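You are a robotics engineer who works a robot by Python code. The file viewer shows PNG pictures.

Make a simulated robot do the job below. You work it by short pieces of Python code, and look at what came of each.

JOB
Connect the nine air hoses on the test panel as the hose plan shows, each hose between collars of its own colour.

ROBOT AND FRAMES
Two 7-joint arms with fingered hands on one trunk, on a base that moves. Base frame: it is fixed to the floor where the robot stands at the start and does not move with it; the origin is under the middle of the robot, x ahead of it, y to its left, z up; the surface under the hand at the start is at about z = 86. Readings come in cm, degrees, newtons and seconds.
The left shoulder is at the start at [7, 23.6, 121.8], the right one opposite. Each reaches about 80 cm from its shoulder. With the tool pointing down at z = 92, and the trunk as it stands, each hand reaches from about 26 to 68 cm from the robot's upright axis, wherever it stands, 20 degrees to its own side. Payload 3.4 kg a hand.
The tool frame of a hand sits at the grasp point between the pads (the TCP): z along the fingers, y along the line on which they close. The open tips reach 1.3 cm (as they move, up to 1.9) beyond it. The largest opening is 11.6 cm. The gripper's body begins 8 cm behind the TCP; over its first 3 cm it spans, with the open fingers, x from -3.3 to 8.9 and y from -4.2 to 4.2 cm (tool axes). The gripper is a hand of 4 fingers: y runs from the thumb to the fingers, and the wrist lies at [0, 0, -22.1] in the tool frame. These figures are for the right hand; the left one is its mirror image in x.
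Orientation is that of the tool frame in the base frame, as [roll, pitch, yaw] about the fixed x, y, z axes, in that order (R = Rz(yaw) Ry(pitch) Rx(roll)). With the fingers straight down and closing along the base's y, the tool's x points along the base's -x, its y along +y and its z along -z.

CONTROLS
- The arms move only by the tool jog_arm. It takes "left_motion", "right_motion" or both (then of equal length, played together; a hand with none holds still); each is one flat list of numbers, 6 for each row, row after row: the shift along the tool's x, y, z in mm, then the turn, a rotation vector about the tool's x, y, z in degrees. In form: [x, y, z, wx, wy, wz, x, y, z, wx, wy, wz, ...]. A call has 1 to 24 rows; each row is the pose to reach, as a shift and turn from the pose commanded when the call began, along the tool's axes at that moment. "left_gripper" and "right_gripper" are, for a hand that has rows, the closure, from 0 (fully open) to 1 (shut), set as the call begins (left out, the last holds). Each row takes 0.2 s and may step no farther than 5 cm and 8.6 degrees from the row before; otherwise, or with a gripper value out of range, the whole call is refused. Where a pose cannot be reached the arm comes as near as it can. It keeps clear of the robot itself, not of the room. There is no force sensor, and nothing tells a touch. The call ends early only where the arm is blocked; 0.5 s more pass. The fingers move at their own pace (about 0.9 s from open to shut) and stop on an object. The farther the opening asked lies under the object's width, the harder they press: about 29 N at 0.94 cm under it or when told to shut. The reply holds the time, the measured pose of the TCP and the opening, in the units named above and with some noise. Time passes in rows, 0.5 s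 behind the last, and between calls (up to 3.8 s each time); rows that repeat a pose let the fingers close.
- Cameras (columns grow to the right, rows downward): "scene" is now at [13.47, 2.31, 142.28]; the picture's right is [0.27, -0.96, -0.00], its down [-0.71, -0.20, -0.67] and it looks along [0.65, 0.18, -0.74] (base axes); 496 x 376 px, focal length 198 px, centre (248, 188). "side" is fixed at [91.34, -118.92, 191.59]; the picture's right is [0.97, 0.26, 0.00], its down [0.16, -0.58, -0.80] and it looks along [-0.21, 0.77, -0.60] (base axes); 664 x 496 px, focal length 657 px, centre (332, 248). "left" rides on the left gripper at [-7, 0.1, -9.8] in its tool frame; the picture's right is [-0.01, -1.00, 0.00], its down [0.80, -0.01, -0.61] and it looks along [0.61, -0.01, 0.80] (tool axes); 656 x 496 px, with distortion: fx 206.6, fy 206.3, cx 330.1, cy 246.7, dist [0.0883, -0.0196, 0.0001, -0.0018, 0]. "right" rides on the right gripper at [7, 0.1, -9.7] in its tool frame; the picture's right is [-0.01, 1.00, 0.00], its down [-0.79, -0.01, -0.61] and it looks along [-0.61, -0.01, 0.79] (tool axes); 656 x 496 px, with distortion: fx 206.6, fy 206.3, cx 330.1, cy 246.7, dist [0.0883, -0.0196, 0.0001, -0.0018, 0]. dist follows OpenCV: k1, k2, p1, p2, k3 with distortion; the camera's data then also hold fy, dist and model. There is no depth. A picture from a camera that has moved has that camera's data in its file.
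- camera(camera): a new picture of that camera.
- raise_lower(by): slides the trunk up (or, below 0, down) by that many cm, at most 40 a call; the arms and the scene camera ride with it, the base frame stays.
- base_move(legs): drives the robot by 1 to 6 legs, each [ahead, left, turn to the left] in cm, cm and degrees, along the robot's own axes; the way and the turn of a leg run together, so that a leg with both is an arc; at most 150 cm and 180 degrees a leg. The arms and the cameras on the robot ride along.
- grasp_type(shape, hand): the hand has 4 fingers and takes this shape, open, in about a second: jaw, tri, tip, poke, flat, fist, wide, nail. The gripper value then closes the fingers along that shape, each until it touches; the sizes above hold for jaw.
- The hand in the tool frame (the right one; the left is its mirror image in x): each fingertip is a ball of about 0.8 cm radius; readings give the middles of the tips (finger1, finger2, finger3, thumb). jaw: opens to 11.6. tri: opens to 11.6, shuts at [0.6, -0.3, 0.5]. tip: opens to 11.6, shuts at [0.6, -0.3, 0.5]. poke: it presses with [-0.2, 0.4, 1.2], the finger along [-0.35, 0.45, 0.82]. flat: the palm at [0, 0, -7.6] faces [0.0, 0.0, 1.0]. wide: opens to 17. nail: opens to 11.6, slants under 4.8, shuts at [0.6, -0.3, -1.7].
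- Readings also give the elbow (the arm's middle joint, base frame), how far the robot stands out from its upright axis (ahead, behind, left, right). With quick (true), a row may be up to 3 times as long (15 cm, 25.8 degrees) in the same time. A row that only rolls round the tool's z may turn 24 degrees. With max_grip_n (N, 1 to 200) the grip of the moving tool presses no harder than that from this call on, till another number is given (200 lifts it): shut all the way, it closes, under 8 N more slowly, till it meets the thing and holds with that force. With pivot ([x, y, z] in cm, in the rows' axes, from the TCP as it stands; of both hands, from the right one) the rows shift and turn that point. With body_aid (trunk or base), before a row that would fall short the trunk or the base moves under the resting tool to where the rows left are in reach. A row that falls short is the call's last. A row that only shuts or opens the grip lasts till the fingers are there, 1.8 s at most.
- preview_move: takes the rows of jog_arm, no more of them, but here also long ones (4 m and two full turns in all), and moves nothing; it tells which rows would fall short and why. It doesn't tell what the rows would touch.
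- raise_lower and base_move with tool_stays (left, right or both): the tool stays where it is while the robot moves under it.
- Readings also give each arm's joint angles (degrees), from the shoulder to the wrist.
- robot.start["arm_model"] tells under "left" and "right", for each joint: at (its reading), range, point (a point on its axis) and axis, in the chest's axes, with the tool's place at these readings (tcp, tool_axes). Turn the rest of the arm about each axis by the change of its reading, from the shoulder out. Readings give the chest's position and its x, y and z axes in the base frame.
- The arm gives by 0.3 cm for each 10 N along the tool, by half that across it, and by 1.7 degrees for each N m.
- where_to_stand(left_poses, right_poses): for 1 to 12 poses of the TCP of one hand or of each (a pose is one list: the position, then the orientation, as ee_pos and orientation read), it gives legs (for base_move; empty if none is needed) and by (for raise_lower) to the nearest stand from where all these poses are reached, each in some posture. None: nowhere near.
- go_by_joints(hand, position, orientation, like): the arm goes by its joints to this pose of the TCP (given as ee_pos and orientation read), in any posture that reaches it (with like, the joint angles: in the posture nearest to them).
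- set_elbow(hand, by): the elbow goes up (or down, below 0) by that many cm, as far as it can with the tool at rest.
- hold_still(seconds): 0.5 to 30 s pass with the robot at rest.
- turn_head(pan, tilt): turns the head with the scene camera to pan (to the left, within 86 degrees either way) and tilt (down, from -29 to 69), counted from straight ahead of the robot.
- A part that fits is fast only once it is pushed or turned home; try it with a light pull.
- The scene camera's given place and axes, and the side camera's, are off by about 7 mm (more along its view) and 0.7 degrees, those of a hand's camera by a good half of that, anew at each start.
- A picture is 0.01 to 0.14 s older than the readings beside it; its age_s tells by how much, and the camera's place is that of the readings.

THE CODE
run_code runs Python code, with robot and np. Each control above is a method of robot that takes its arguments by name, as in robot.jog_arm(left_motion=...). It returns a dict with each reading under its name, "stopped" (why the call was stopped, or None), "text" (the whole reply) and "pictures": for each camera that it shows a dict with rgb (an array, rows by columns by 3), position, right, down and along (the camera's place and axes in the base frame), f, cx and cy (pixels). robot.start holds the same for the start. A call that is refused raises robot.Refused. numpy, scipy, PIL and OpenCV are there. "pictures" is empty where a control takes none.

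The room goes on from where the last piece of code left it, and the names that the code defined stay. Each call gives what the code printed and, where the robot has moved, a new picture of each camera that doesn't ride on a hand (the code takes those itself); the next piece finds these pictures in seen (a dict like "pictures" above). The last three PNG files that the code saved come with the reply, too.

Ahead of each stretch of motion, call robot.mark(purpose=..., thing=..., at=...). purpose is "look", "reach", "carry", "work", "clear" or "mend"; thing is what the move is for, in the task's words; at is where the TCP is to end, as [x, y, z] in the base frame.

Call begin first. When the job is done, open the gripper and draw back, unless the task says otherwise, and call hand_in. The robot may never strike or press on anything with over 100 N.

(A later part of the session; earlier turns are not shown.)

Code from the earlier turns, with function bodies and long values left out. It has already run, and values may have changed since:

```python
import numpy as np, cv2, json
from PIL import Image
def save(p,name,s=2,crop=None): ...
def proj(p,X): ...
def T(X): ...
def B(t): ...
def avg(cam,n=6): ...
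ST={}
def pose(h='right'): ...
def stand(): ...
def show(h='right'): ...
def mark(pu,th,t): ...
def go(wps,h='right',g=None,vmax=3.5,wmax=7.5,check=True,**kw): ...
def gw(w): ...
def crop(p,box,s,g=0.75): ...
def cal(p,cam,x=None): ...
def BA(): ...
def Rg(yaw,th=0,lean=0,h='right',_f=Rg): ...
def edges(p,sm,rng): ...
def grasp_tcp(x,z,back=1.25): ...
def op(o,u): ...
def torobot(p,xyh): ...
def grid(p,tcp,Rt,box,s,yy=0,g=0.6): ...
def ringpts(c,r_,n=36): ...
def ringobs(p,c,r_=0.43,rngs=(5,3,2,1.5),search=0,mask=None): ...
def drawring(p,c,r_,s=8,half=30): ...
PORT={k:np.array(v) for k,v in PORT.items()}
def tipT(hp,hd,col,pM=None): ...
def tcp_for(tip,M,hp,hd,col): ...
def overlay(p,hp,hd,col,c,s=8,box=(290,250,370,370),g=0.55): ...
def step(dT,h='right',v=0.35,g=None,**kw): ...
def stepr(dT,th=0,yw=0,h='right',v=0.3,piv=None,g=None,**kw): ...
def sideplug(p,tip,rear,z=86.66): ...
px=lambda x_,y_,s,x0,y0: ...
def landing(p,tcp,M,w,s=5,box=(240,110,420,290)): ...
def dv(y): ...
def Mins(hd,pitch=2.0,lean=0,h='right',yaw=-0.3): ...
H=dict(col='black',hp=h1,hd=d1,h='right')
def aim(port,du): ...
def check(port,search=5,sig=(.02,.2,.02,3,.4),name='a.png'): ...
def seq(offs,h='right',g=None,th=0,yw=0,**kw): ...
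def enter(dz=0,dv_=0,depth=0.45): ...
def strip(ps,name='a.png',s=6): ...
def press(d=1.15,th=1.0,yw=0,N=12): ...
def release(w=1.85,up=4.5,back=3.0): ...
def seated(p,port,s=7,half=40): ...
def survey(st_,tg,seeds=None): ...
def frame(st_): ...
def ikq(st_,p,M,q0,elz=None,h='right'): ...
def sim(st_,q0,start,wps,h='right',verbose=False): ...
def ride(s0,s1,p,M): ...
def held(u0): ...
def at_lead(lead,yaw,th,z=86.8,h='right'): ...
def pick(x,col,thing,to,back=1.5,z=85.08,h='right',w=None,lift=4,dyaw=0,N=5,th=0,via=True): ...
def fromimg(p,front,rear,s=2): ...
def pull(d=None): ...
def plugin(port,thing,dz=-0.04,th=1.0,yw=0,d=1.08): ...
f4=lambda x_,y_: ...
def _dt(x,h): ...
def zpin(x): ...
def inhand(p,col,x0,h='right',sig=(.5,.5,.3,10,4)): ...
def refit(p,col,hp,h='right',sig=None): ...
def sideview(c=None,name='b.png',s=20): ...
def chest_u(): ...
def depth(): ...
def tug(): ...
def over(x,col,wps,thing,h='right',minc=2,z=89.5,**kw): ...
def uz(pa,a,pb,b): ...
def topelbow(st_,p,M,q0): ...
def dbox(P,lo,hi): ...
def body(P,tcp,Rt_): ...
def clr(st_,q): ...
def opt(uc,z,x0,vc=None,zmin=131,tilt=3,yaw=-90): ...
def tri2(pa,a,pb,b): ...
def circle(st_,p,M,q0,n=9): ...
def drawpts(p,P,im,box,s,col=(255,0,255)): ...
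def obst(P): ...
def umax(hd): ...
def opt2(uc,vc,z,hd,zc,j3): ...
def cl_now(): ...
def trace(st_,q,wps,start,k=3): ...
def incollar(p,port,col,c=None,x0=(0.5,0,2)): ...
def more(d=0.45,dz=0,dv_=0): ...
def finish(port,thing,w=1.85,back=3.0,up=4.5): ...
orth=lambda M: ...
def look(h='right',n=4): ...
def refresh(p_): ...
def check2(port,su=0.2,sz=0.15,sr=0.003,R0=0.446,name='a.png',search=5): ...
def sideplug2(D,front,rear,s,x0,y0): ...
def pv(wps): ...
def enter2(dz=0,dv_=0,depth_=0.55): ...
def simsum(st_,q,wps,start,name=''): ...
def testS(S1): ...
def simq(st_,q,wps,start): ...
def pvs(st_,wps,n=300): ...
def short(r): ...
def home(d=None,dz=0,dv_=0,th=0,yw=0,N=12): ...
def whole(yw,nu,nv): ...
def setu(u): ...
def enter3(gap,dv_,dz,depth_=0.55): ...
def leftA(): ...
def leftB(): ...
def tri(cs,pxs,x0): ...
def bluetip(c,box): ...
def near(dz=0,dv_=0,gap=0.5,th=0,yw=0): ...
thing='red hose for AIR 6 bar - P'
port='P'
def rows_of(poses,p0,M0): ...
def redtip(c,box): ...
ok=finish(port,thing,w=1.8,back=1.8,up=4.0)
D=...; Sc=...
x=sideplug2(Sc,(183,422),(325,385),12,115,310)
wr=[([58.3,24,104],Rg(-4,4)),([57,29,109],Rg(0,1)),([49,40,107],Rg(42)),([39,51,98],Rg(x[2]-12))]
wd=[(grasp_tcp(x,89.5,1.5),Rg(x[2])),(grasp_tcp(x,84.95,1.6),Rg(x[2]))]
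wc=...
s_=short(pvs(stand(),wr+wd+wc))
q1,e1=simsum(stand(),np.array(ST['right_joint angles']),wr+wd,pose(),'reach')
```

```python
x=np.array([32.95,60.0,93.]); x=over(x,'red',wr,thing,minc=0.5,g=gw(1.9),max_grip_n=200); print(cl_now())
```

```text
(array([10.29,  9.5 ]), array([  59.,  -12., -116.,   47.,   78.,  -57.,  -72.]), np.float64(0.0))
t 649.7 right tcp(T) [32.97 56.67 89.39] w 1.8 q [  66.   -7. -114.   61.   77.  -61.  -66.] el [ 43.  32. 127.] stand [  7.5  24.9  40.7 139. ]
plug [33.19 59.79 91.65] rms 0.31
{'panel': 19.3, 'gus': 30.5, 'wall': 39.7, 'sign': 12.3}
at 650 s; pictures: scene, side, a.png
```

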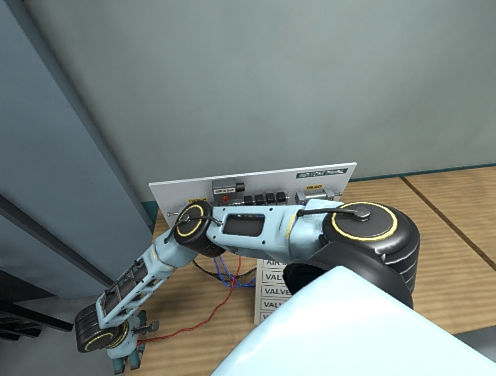

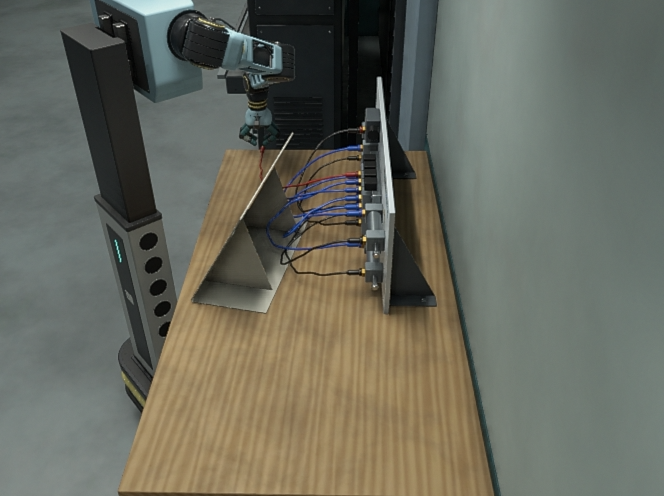

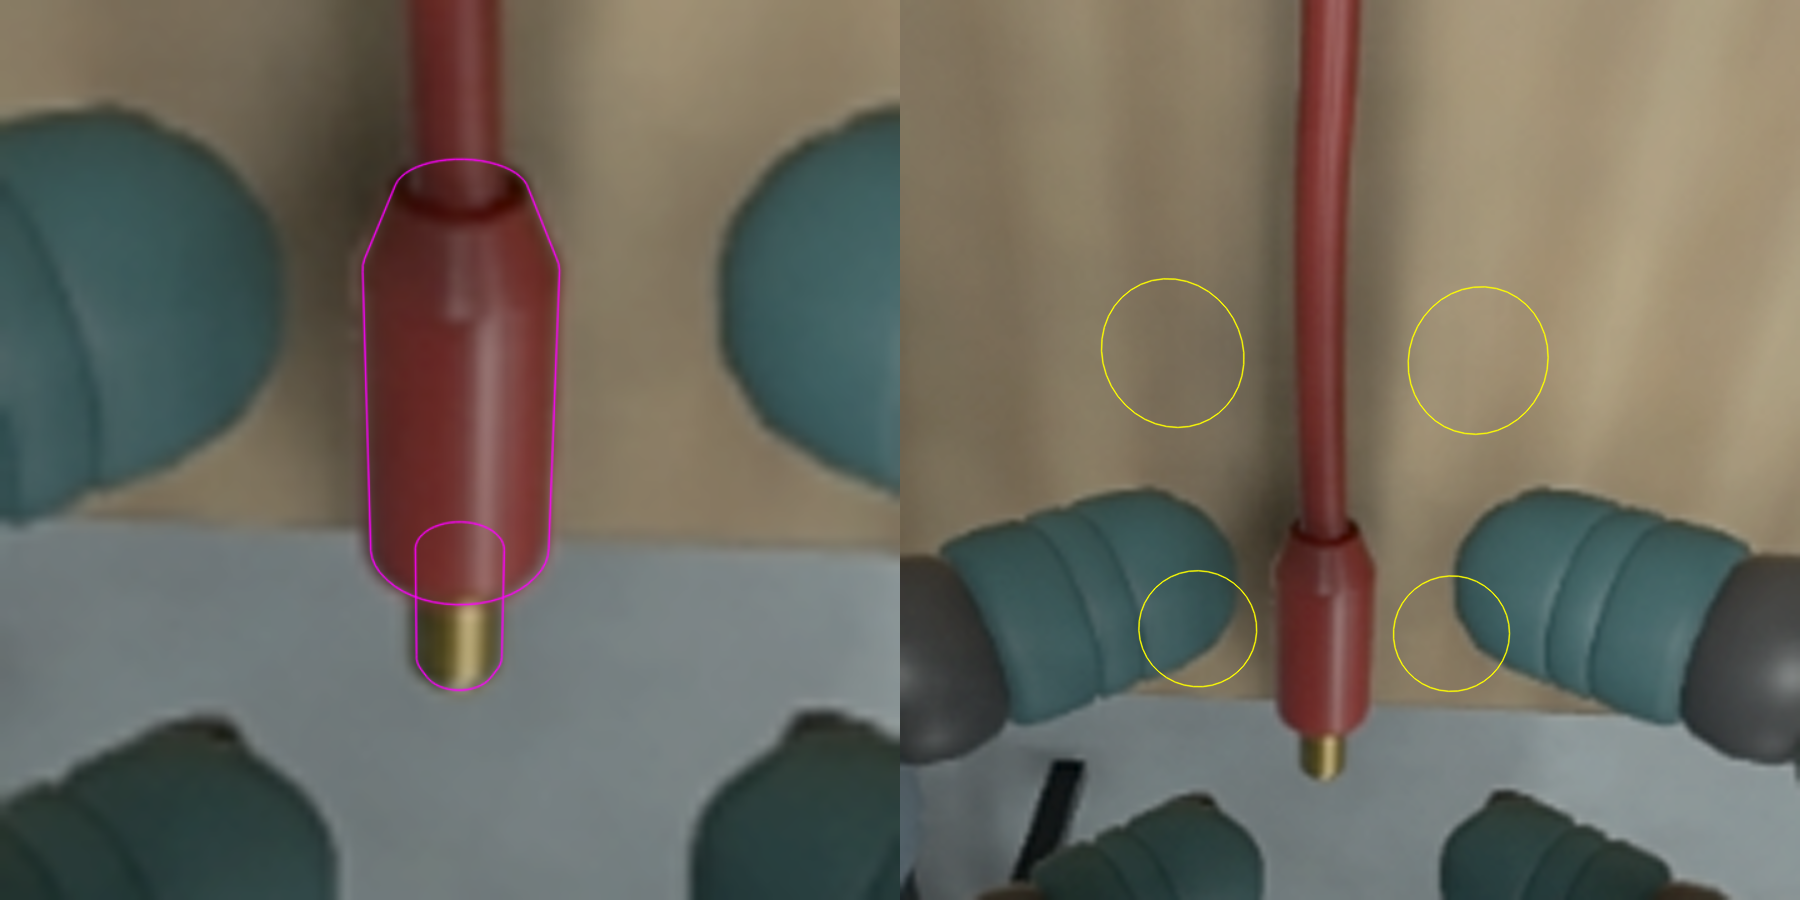

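```python
pick(x,'red',thing,PORT['air']+[-4.5,0,-1.6],back=1.62,z=84.95); show()
```

```text
down err [ 0.08 -0.21  0.2 ]
[[1.83, 0.97, -1.67], [-1.9, 1.43, -1.71], [-1.91, -1.4, -1.73], [1.88, -0.86, -1.73]]
[[1.87, 0.8, -1.69], [-1.95, 1.27, -1.84], [-1.91, -1.22, -1.67], [1.88, -0.86, -1.73]]
inhand [-3.82  0.11 -1.51 -0.44 -0.54] rms 0.35
t 654.2 right tcp(T) [33.57 56.06 89.24] w 0.2 q [  67.   -5. -115.   64.   77.  -60.  -63.] el [ 44.  32. 128.] stand [  7.5  24.9  40.7 138.9]
at 654 s; pictures: scene, side, a.png
```

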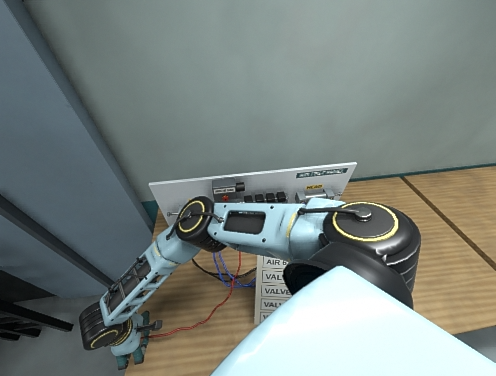

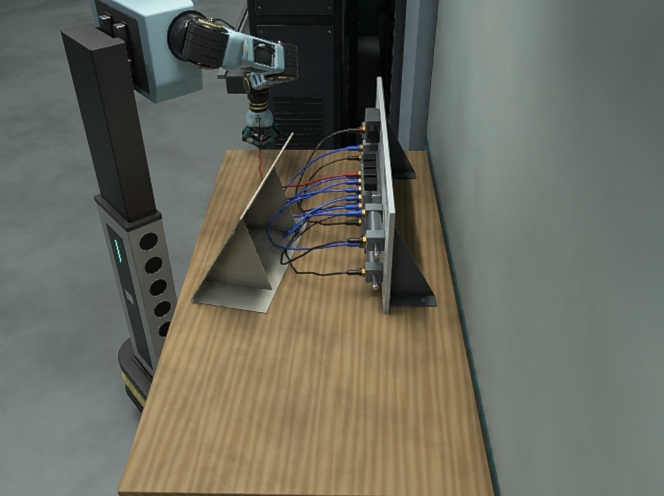

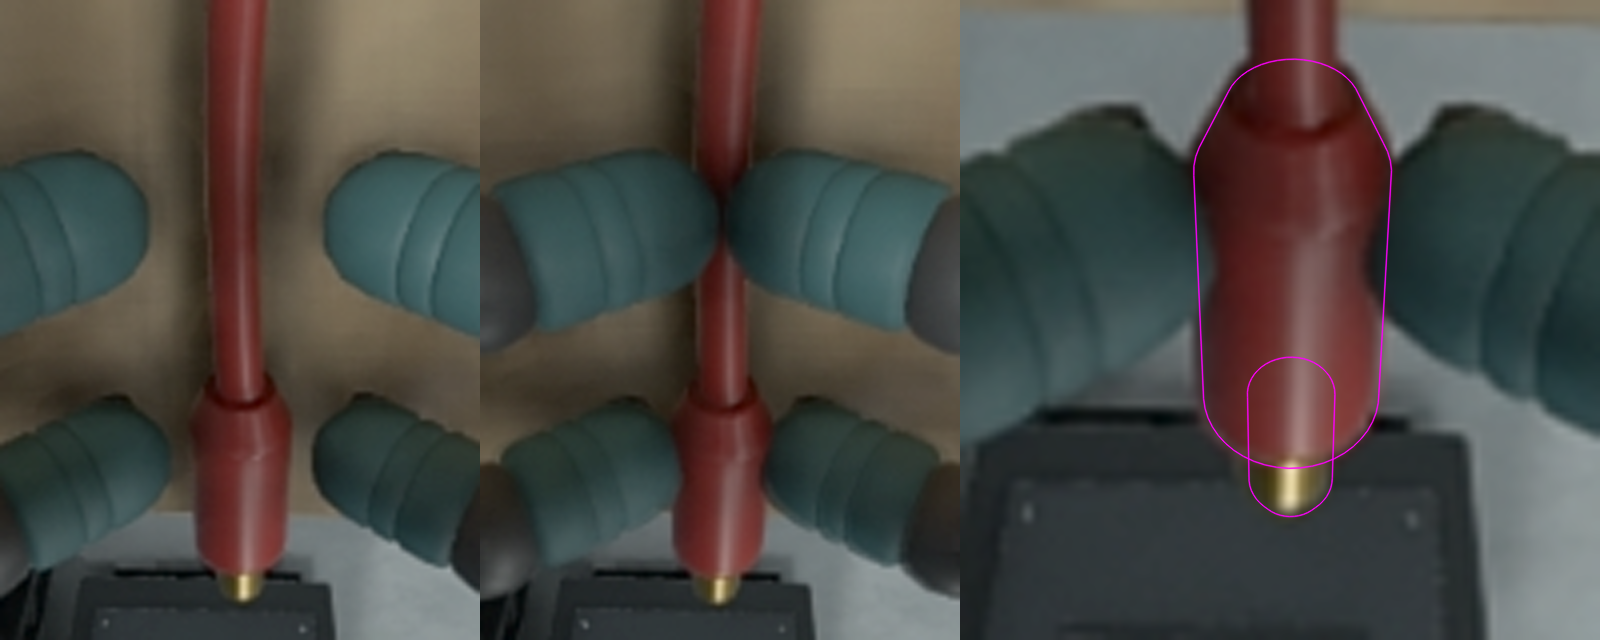

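```python
p=look(n=6); Image.fromarray(crop(p,(260,150,400,330),5,0.55)).save('a.png'); print(ST['right_fingertips'])
Dv=cal(avg('side',8),'side'); Image.fromarray(crop(Dv,(230,110,290,170),14,0.55)).save('b.png')
```

```text
[[1.87, 0.8, -1.69], [-1.95, 1.27, -1.84], [-1.91, -1.22, -1.67], [1.88, -0.86, -1.73]]
at 654 s; pictures: a.png, b.png
```

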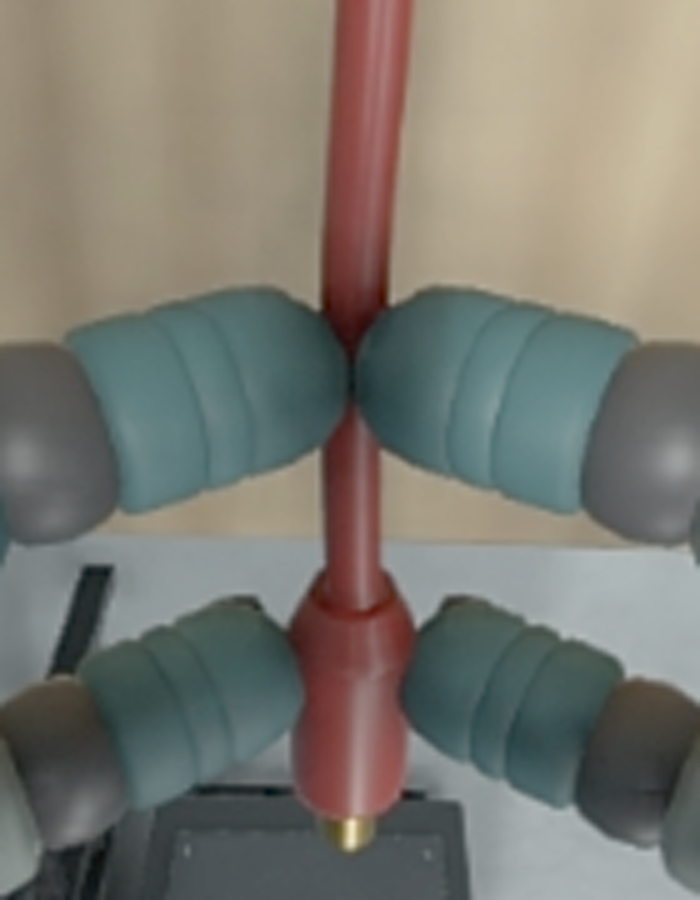

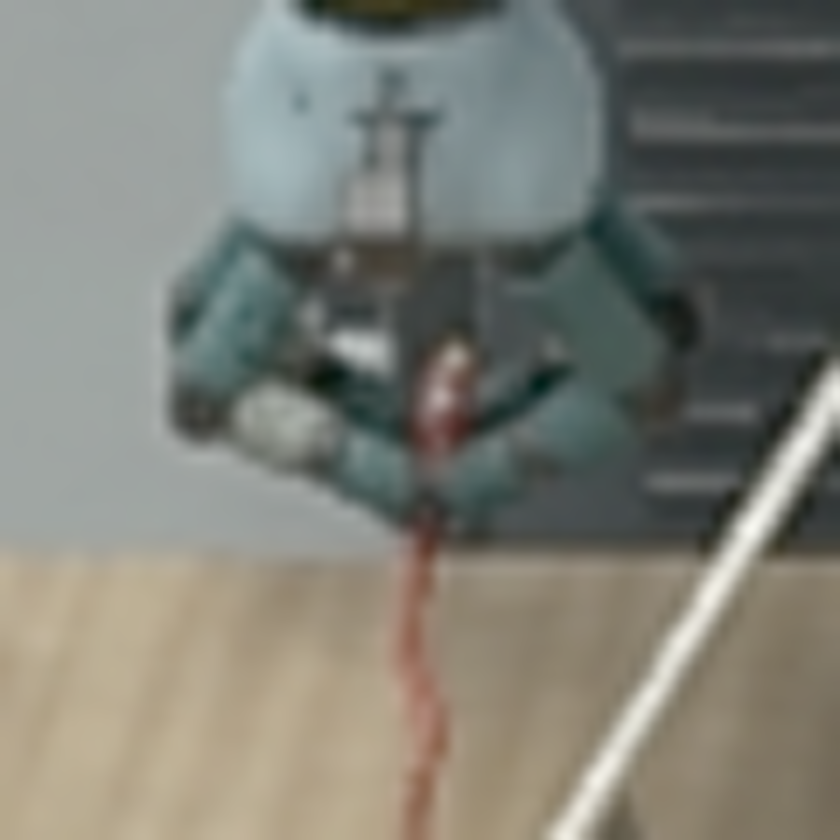

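```python
def wid(p,rows):
    im=p['rgb'].astype(float); F=(im[...,0]-im[...,1])/(im.sum(2)+20); out=[]
    for y in rows:
        f=F[y-1:y+2,312:352].mean(0); bg=np.median(np.r_[f[:4],f[-4:]]); pk=np.percentile(f,90); g=np.clip((f-bg)/(pk-bg),0,1); xs=np.nonzero(g>0.5)[0]; 
        a,b=xs[0],xs[-1]; out.append(round(b-a+(g[a]-0.5)/(g[a]-g[a-1])+(g[b]-0.5)/(g[b]-g[b+1]),1))
    return out
rows=[170,185,200,248,255]
print(wid(p,rows),wid(H['view'],rows),wid(H['v1'],rows))
Image.fromarray(np.hstack([crop(q_,(290,170,370,330),6,0.55) for q_ in (H['view'],p)])).save('a.png')
```

```text
[np.float64(14.4), np.float64(13.5), np.float64(13.1), np.float64(10.8), np.float64(10.7)] [np.float64(15.0), np.float64(14.4), np.float64(13.8), np.float64(10.7), np.float64(10.9)] [np.float64(15.1), np.float64(14.9), np.float64(14.1), np.float64(10.7), np.float64(10.8)]
at 654 s; pictures: a.png
```

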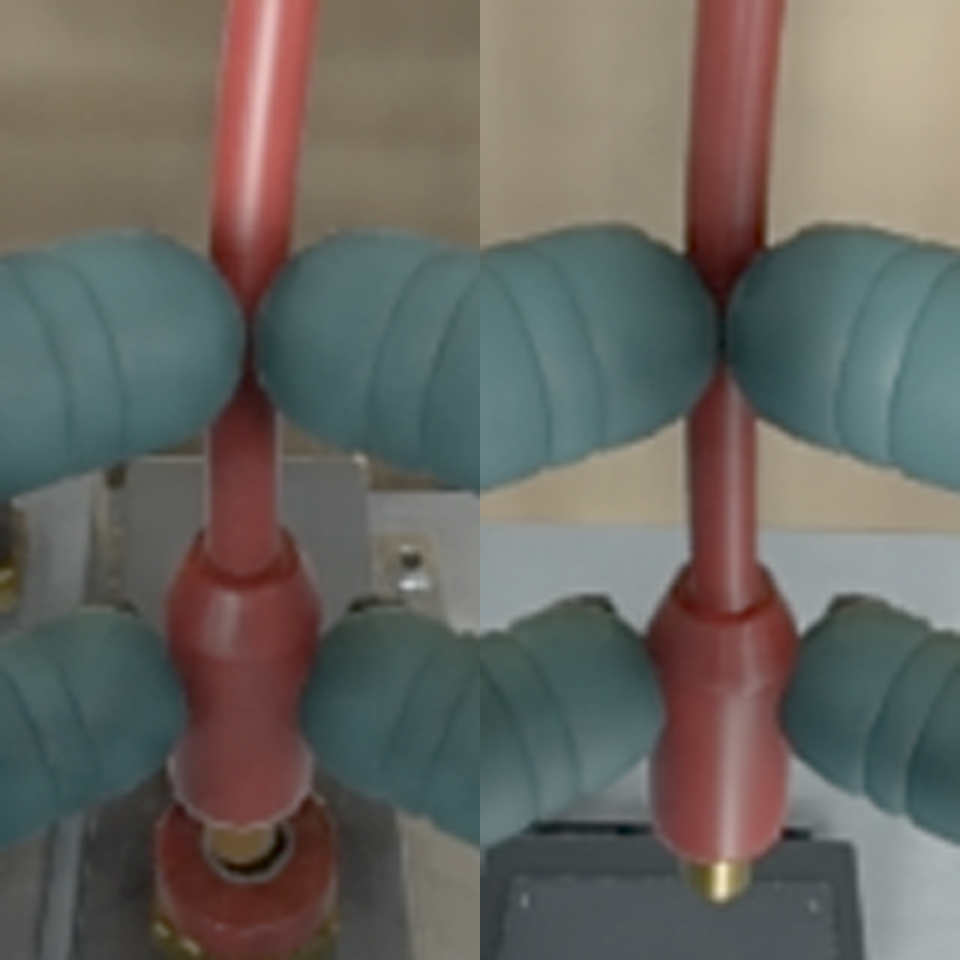

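```python
port='air'; mark('carry',thing,PORT[port]+[-6,0,-1.8])
r=go([([36,53,96],Rg(82)),([42,47,107],Rg(58))],vmax=2.8); show()
p2=look(n=4); hp,hd,i1=inhand(p2,'red',H['hp']); print(wid(p2,rows),ST['right_fingertips'])
Image.fromarray(np.hstack([crop(q_,(290,170,370,330),6,0.55) for q_ in (p,p2)])).save('a.png')
```

```text
t 656.9 right tcp(T) [ 41.92  47.16 106.78] w 0.22 q [  88.   29. -106.  108.   84.  -74.  -28.] el [ 55.  20. 138.] stand [  7.5  24.9  40.7 139. ]
inhand [-3.77  0.08 -1.45 -0.79 -2.47] rms 0.25
[np.float64(14.4), np.float64(14.0), np.float64(13.3), np.float64(11.0), np.float64(10.9)] [[1.87, 0.8, -1.69], [-1.95, 1.27, -1.84], [-1.87, -1.19, -1.74], [1.88, -0.86, -1.73]]
at 657 s; pictures: scene, side, a.png
```

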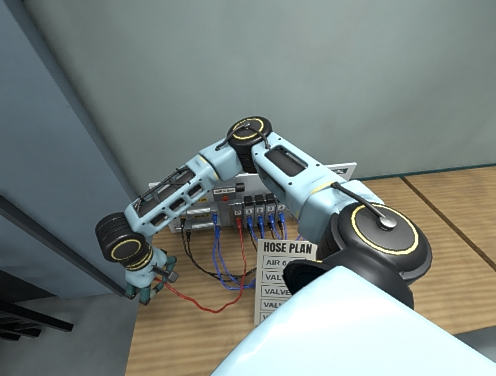

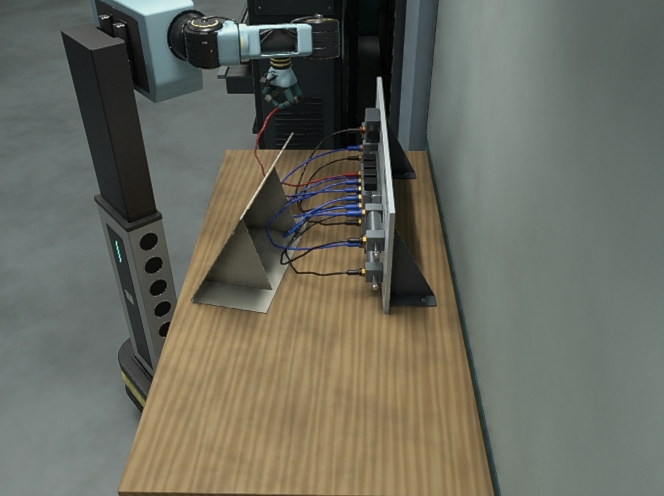

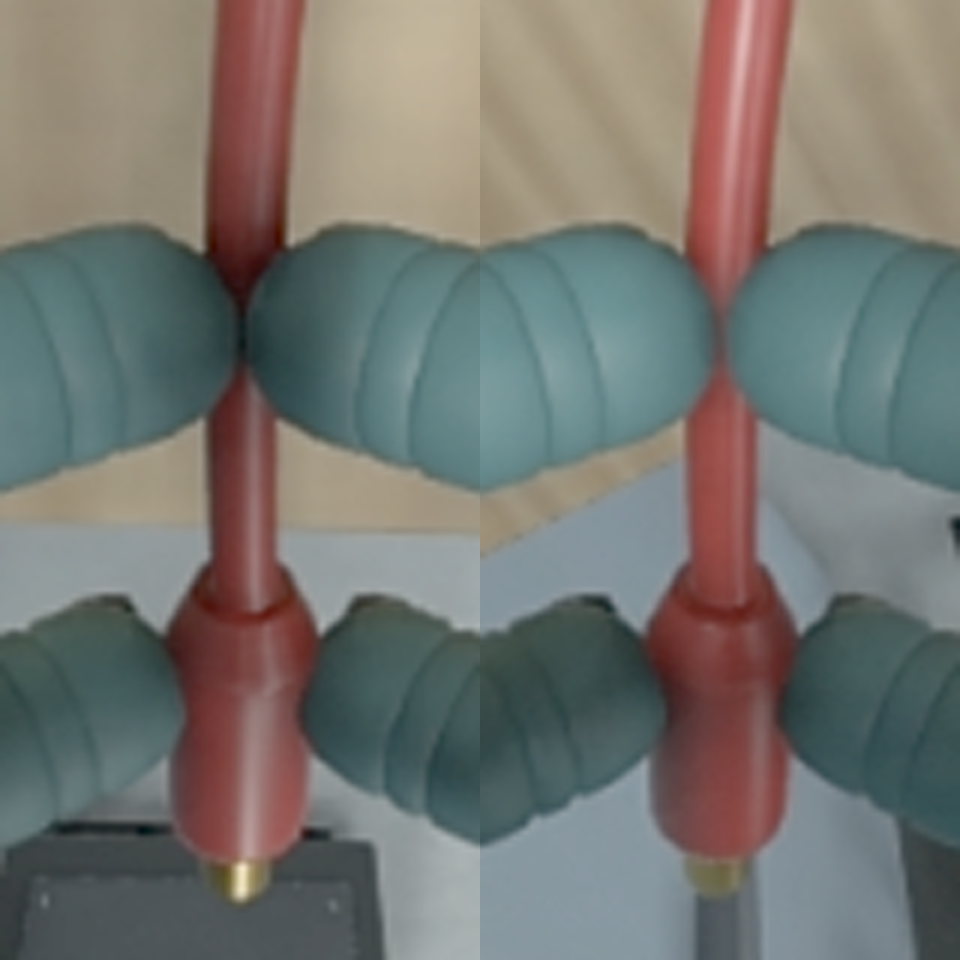

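```python
H['hp'],H['hd']=hp,hd
print(hp,hd,thing,port,PORT['air'])
print(pose(), stand())
```

```text
[-3.77  0.08 -1.45 -0.79 -2.47] [-1.   -0.01  0.04] red hose for AIR 6 bar - P air [ 64.2  27.5 110.2]
(array([ 29.17,  55.99, 106.81]), array([[-0.3 , -0.95, -0.01],
       [-0.95,  0.3 , -0.  ],
       [ 0.  ,  0.  , -1.  ]])) (np.float64(7.465149659747343), np.float64(24.929092252979732), np.float64(40.730000000000004), 139.03)
at 657 s; pictures: none, as the robot has not moved
```

```python
Dv=cal(avg('side',6),'side'); S=avg('scene',4)
uv=proj(Dv,B([50,30,98])); print(uv)
box=(int(uv[0])-110,int(uv[1])-90,int(uv[0])+110,int(uv[1])+70)
Image.fromarray(crop(Dv,box,5,0.7)).save('a.png')
Image.fromarray(cv2.resize(S['rgb'],None,fx=2,fy=2,interpolation=cv2.INTER_CUBIC)).save('b.png')
p=look('right',4); save(p,'c.png')
H['M']=Mins(H['hd'],1.8)
print(aim('air',-1.6))
wps=[((48,41,112),Rg(35,0,0)),((55,30,112.5),Rg(5,2,0)),(aim('air',-2.6)+[0,0,0.6],H['M']),(aim('air',-1.7),H['M'])]
print(simsum(stand(),ST['right']['joints'] if 'right' in ST and isinstance(ST['right'],dict) and 'joints' in ST['right'] else np.array([88,29,-106,108,84,-74,-28.]),wps,pose(),'air'))
```

```text
[307.73 161.65]
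hand yaw,tilt [0.49 4.27]
[ 57.74  27.39 108.44]
air {'err': 0.0, 'panel': 5.2, 'gus': 20.3, 'wall': 26.5, 'sign': 7.4} lim [ 73.  53.  37.  20.  76.  34. 146.] j6 75.0 q [  93.   75. -110.  121.   77.  -75.   -1.] el [ 52.  -2. 139.]
(array([  92.82,   75.02, -109.58,  121.4 ,   77.33,  -75.23,   -1.33]), (array([ 49.11,  40.76, 108.44]), array([[-0.96, -0.25,  0.07],
       [-0.25,  0.97,  0.02],
       [-0.07,  0.  , -1.  ]])))
at 657 s; pictures: a.png, b.png, c.png
```

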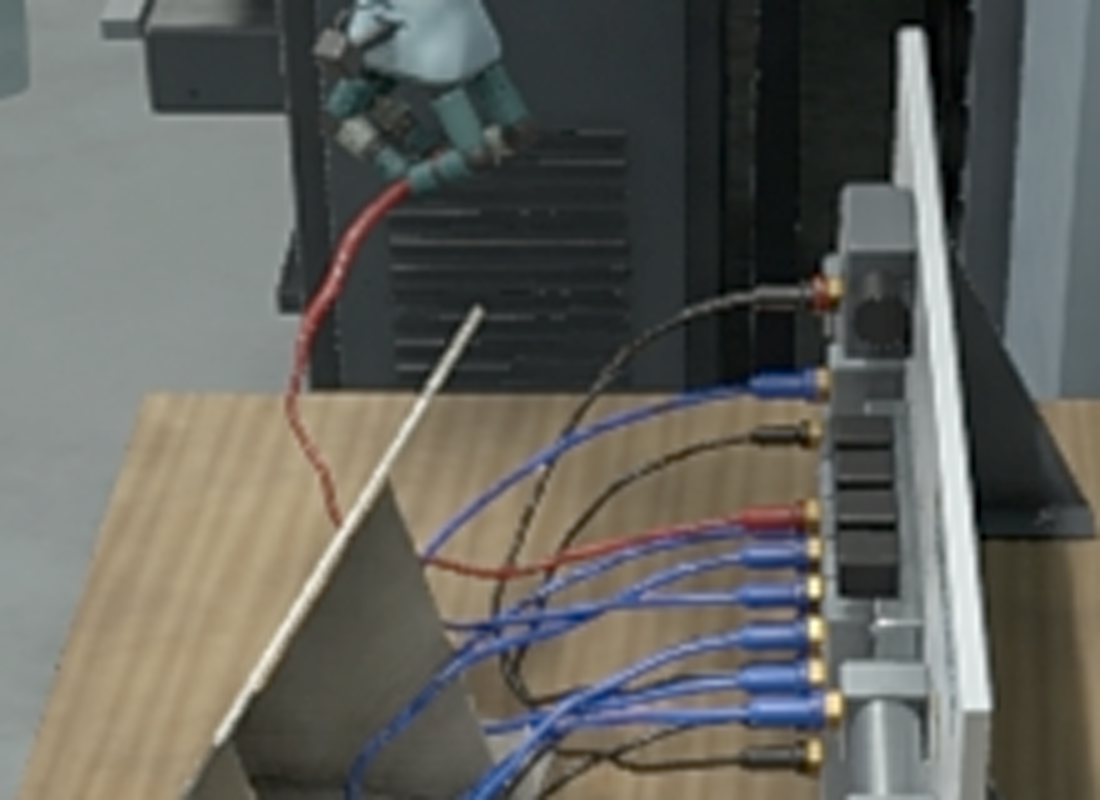

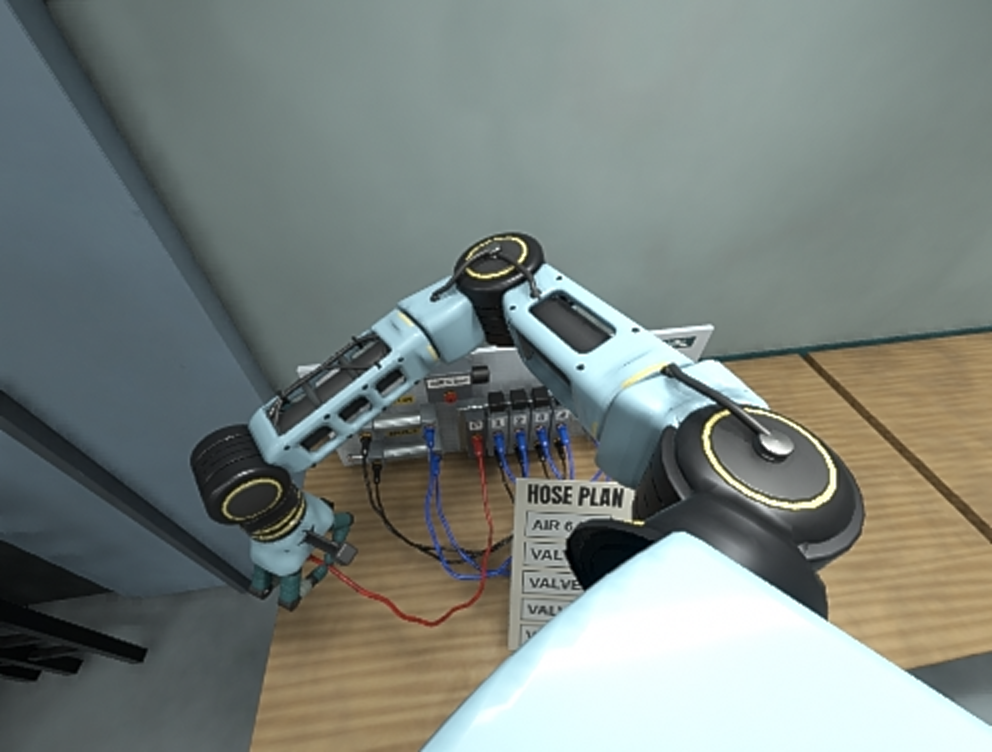

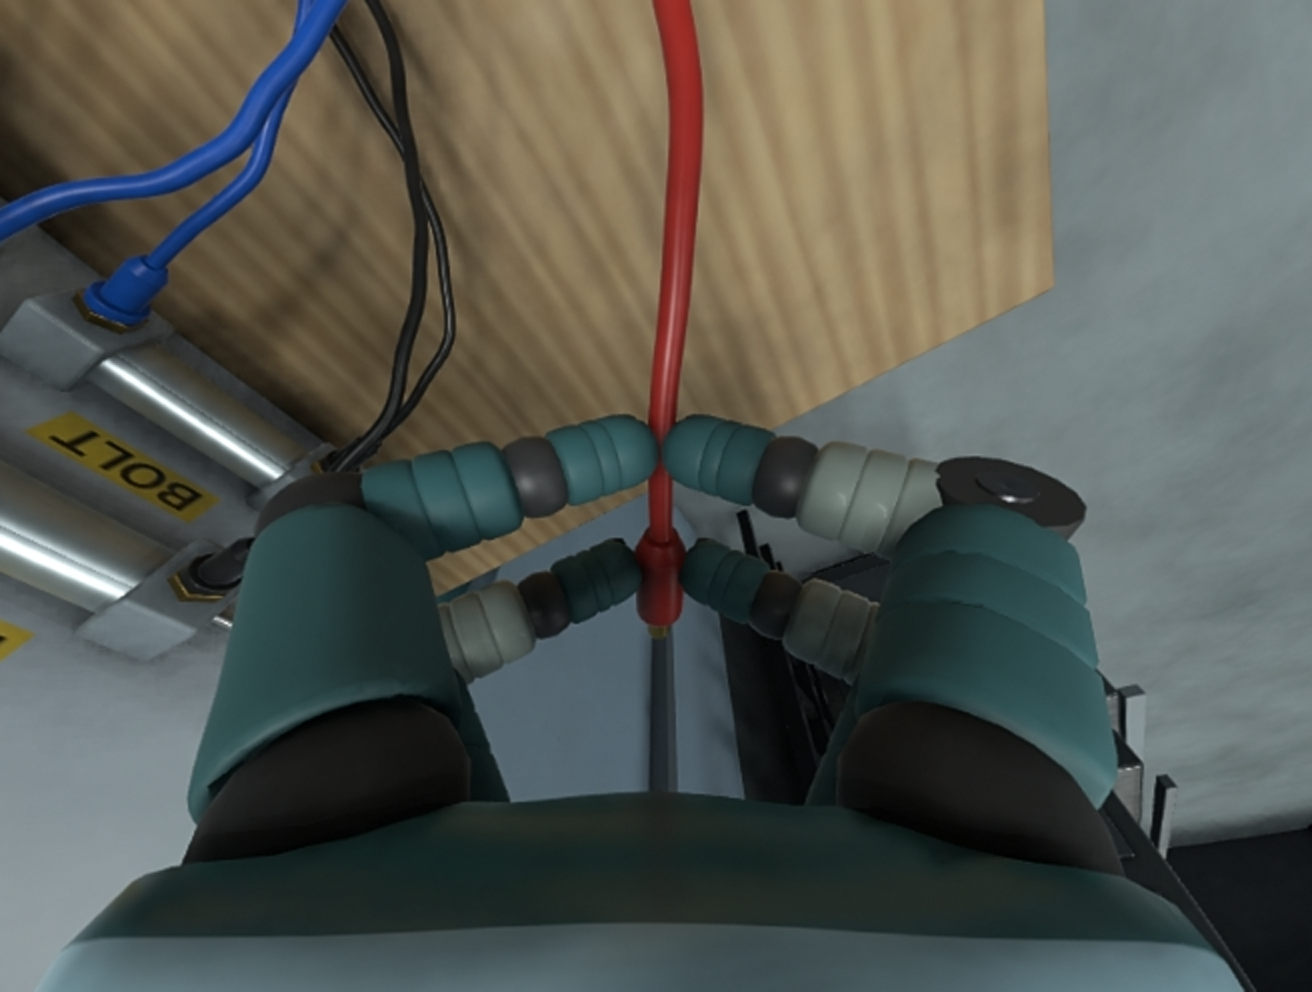

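```python
mark('carry',thing,aim('air',-1.7))
wps=[((48,42,111),Rg(35,0,0)),((54,31.5,110.5),Rg(8,3,0)),(aim('air',-2.8)+[0,0.2,0.5],H['M']),(aim('air',-1.7),H['M'])]
r=go(wps)
print(r['stopped'] if r else None); show('right')
check2('air'); sideview()
```

```text
None
t 660.2 right tcp(T) [ 57.39  27.26 108.41] w 0.19 q [  94.   78. -110.  124.   77.  -76.   -2.] el [ 52.  -3. 138.] stand [  7.5  24.9  40.7 138.6]
inhand [-3.72  0.06 -1.42 -1.28 -3.27] rms 0.32
ring at fixed u [ 64.2   27.79 109.93] r 0.433 w 1.0 -> ring [ 64.46  27.8  109.79] tip-ring [-2.3  -0.58  0.33] dir [ 1.   -0.01  0.02]
at 660 s; pictures: scene, side, a.png, b.png
```

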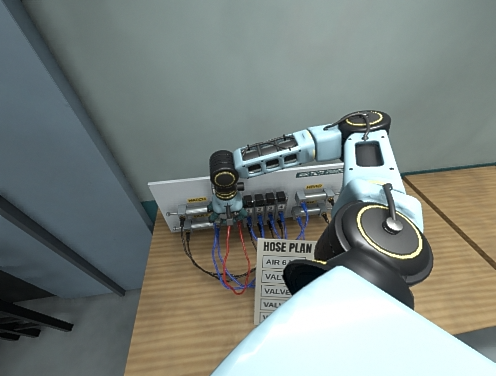

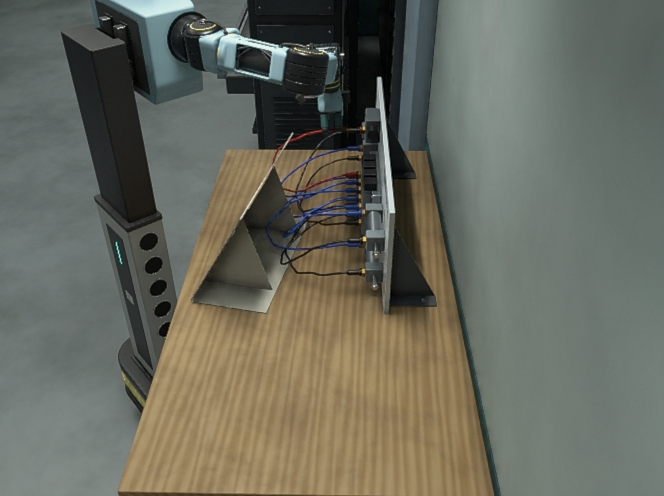

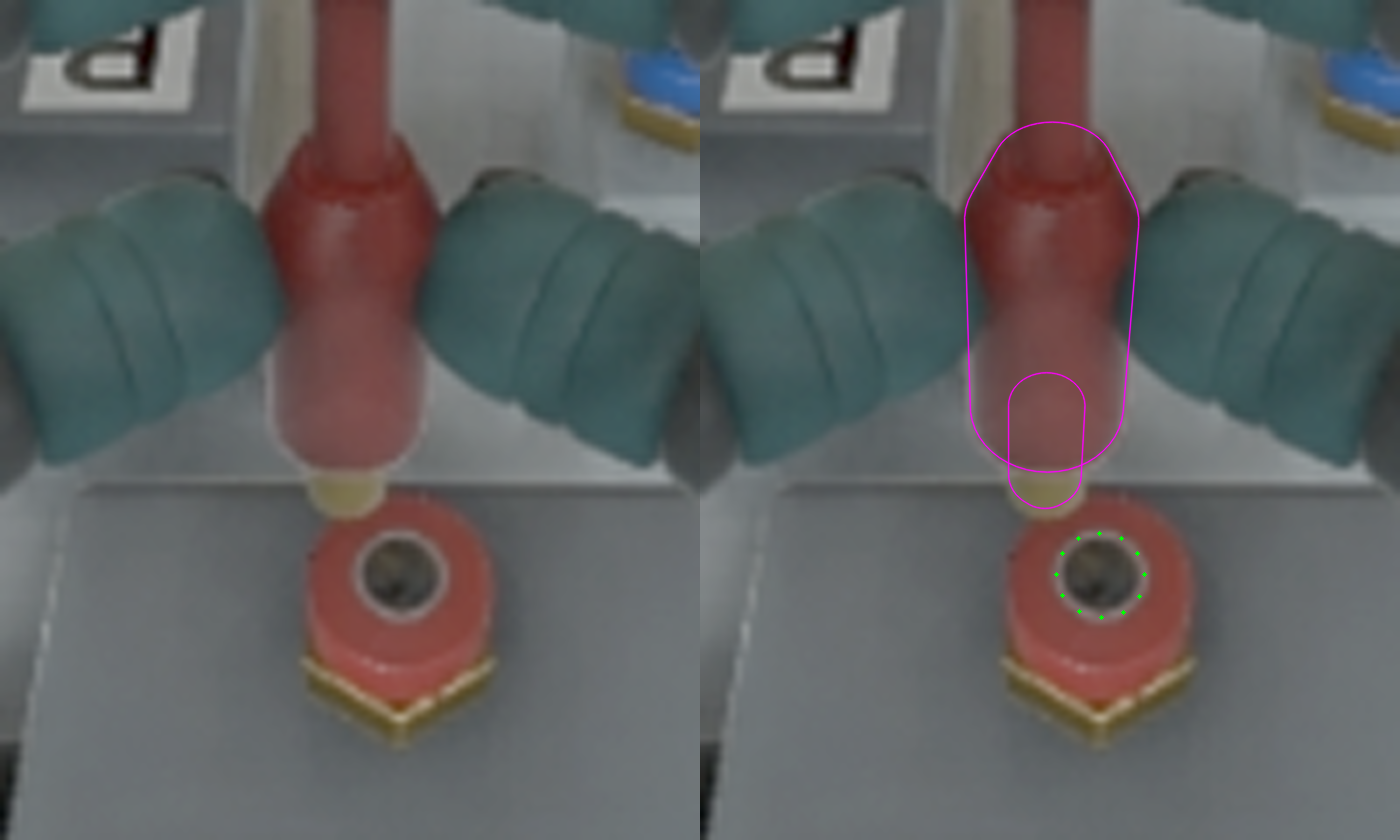

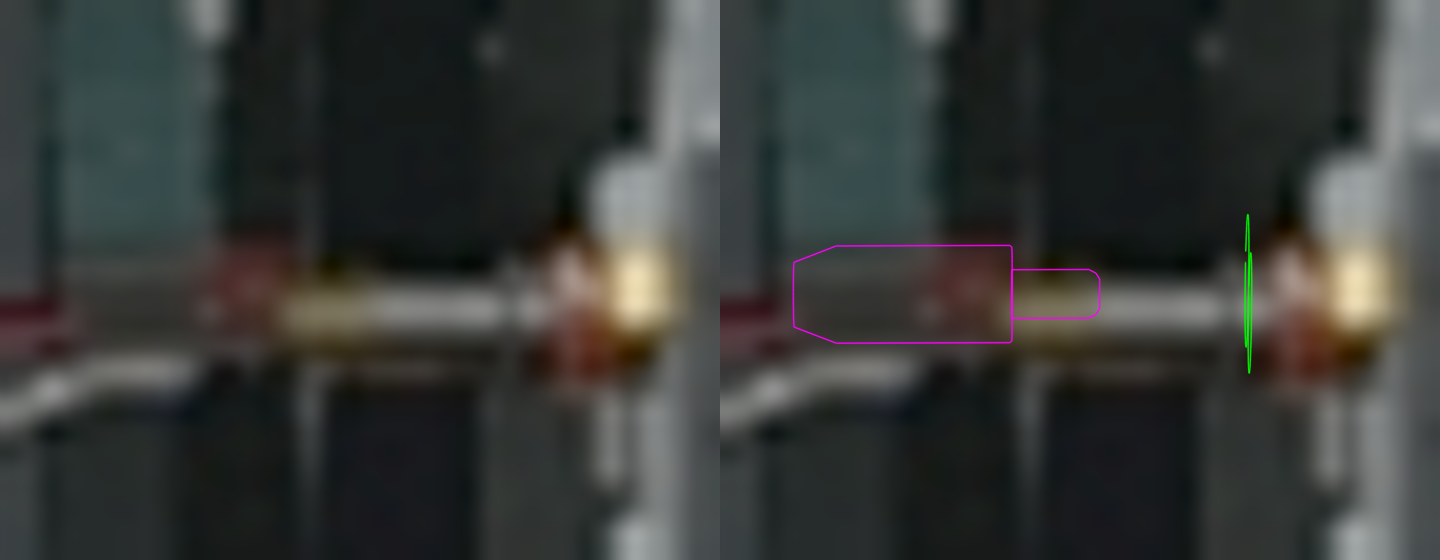

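```python
setu(64.56)
mark('work',thing,aim('air',1.2)+[0.36,0.3,-0.45])
near(dz=0,gap=0.45); sideview(); show('right')
```

```text
ring [ 64.56  27.8  109.74]
lag [0.12 0.   0.02] sum [-0.29 -0.1  -0.23] rot [-0.06  0.15 -0.03] tcp [ 59.17  27.73 108.01]
ring [ 64.56  27.77 109.96] r 0.438 w 0.64 tip-ring [-0.5   0.13 -0.11] dir [ 1.   -0.01  0.02]
t 661.2 right tcp(T) [ 59.24  27.82 108.14] w 0.19 q [  93.   75. -110.  119.   78.  -74.   -4.] el [ 52.  -1. 138.] stand [  7.5  24.9  40.7 139. ]
at 661 s; pictures: scene, side, a.png, b.png
```

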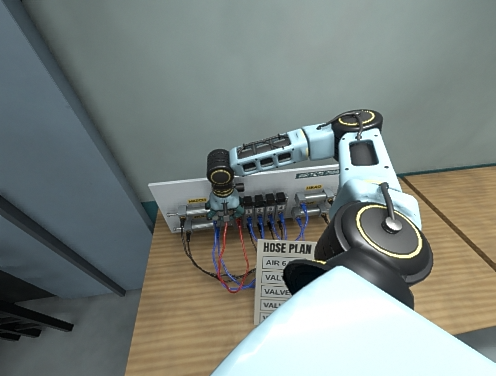

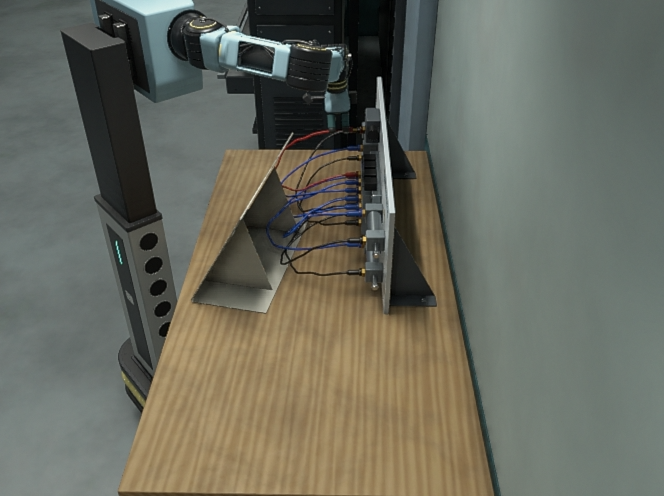

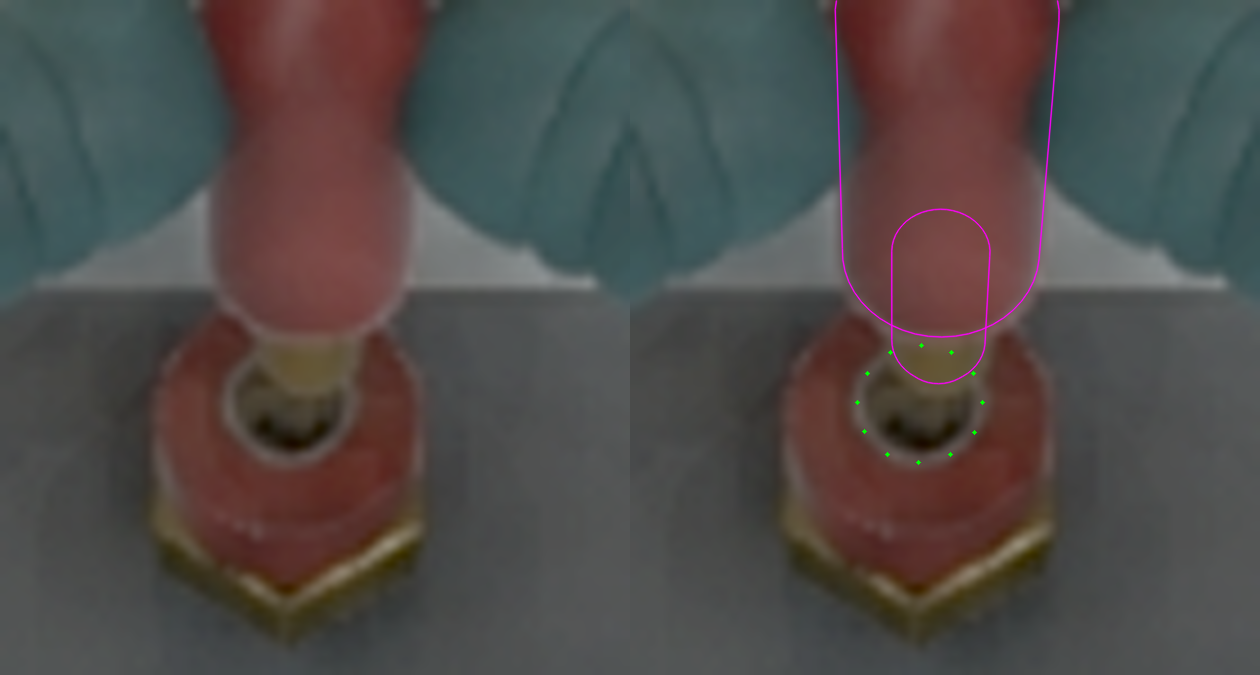

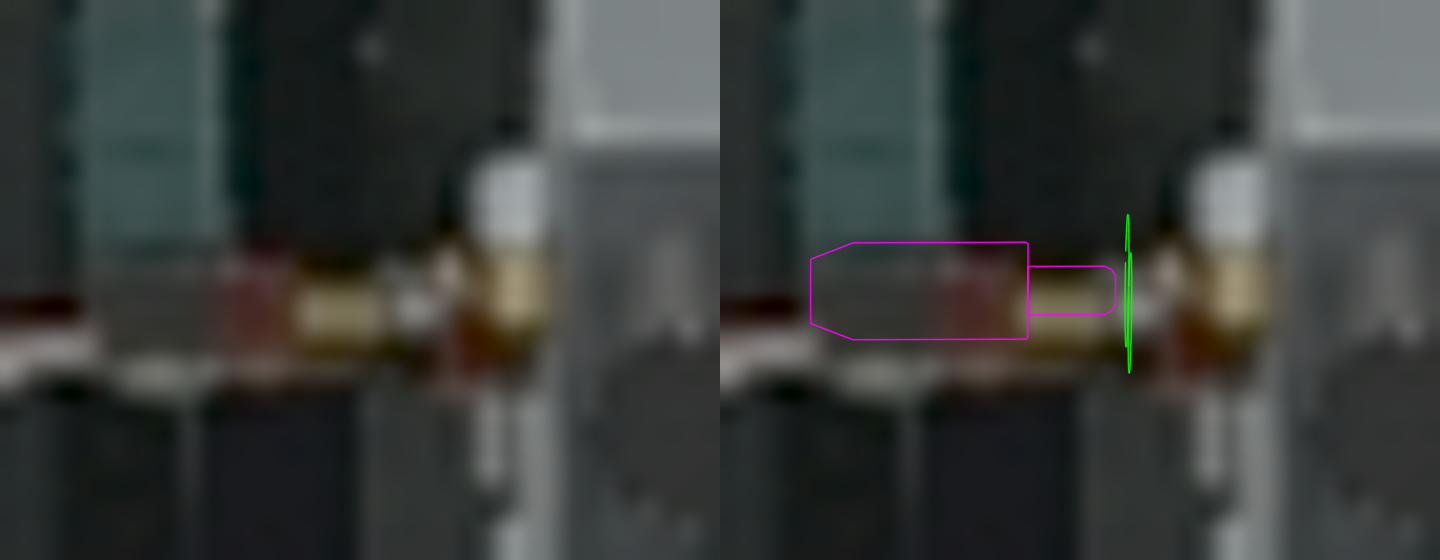

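```python
enter3(0.56,-0.14,0.03,0.55); show('right')
```

```text
lag [ 0.07 -0.02  0.01] sum [ 0.07 -0.02  0.01] rot [-0.04  0.04  0.07] tcp [ 60.28  27.71 108.14]
depth 0.5292928569692492 trunk -0.23046629616983694
t 662.5 right tcp(T) [ 60.33  27.68 108.12] w 0.19 q [  93.   74. -110.  116.   79.  -74.   -6.] el [ 52.  -1. 139.] stand [  7.5  24.9  40.7 139. ]
at 662 s; pictures: scene, side, a.png
```

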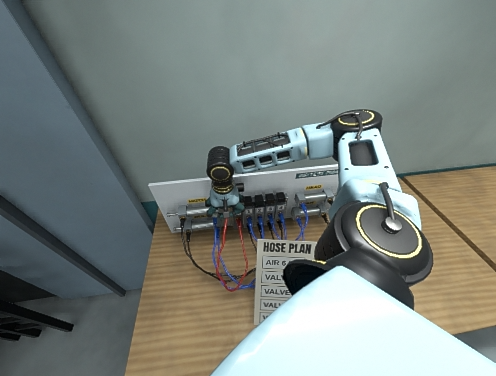

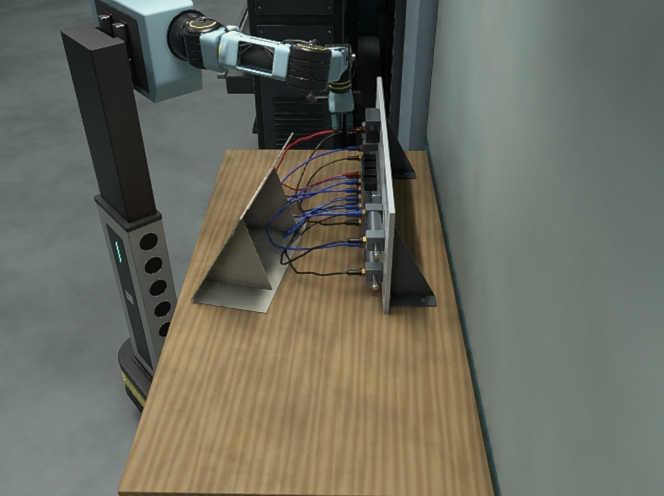

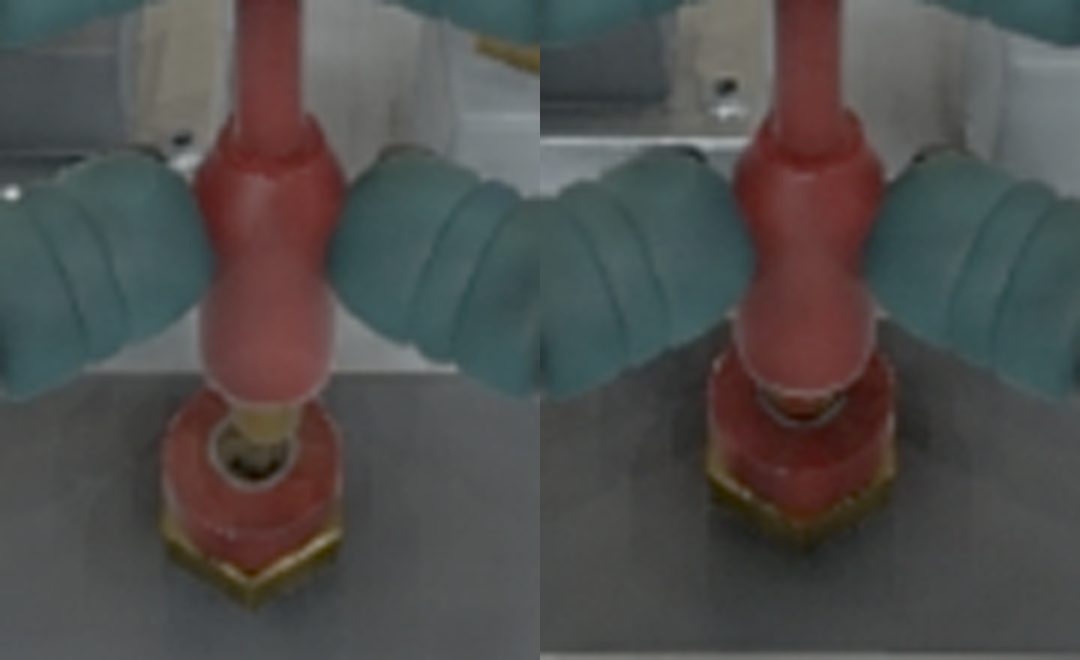

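```python
p=look('right',6); hp2,hd2=refit(p,'red',H['hp'],'right'); print(T(pose()[1]@hd2), tipT(hp2,hd2,'red',pose())-H['c'])
Image.fromarray(overlay(p,hp2,hd2,'red',H['c'],s=7,box=(280,245,380,365))).save('a.png'); sideview()
```

```text
inhand [-3.58  0.03 -1.35 -1.73 -5.77] rms 0.57
[ 1.   -0.02 -0.03] [ 0.39 -0.05 -0.18]
at 662 s; pictures: a.png, b.png
```

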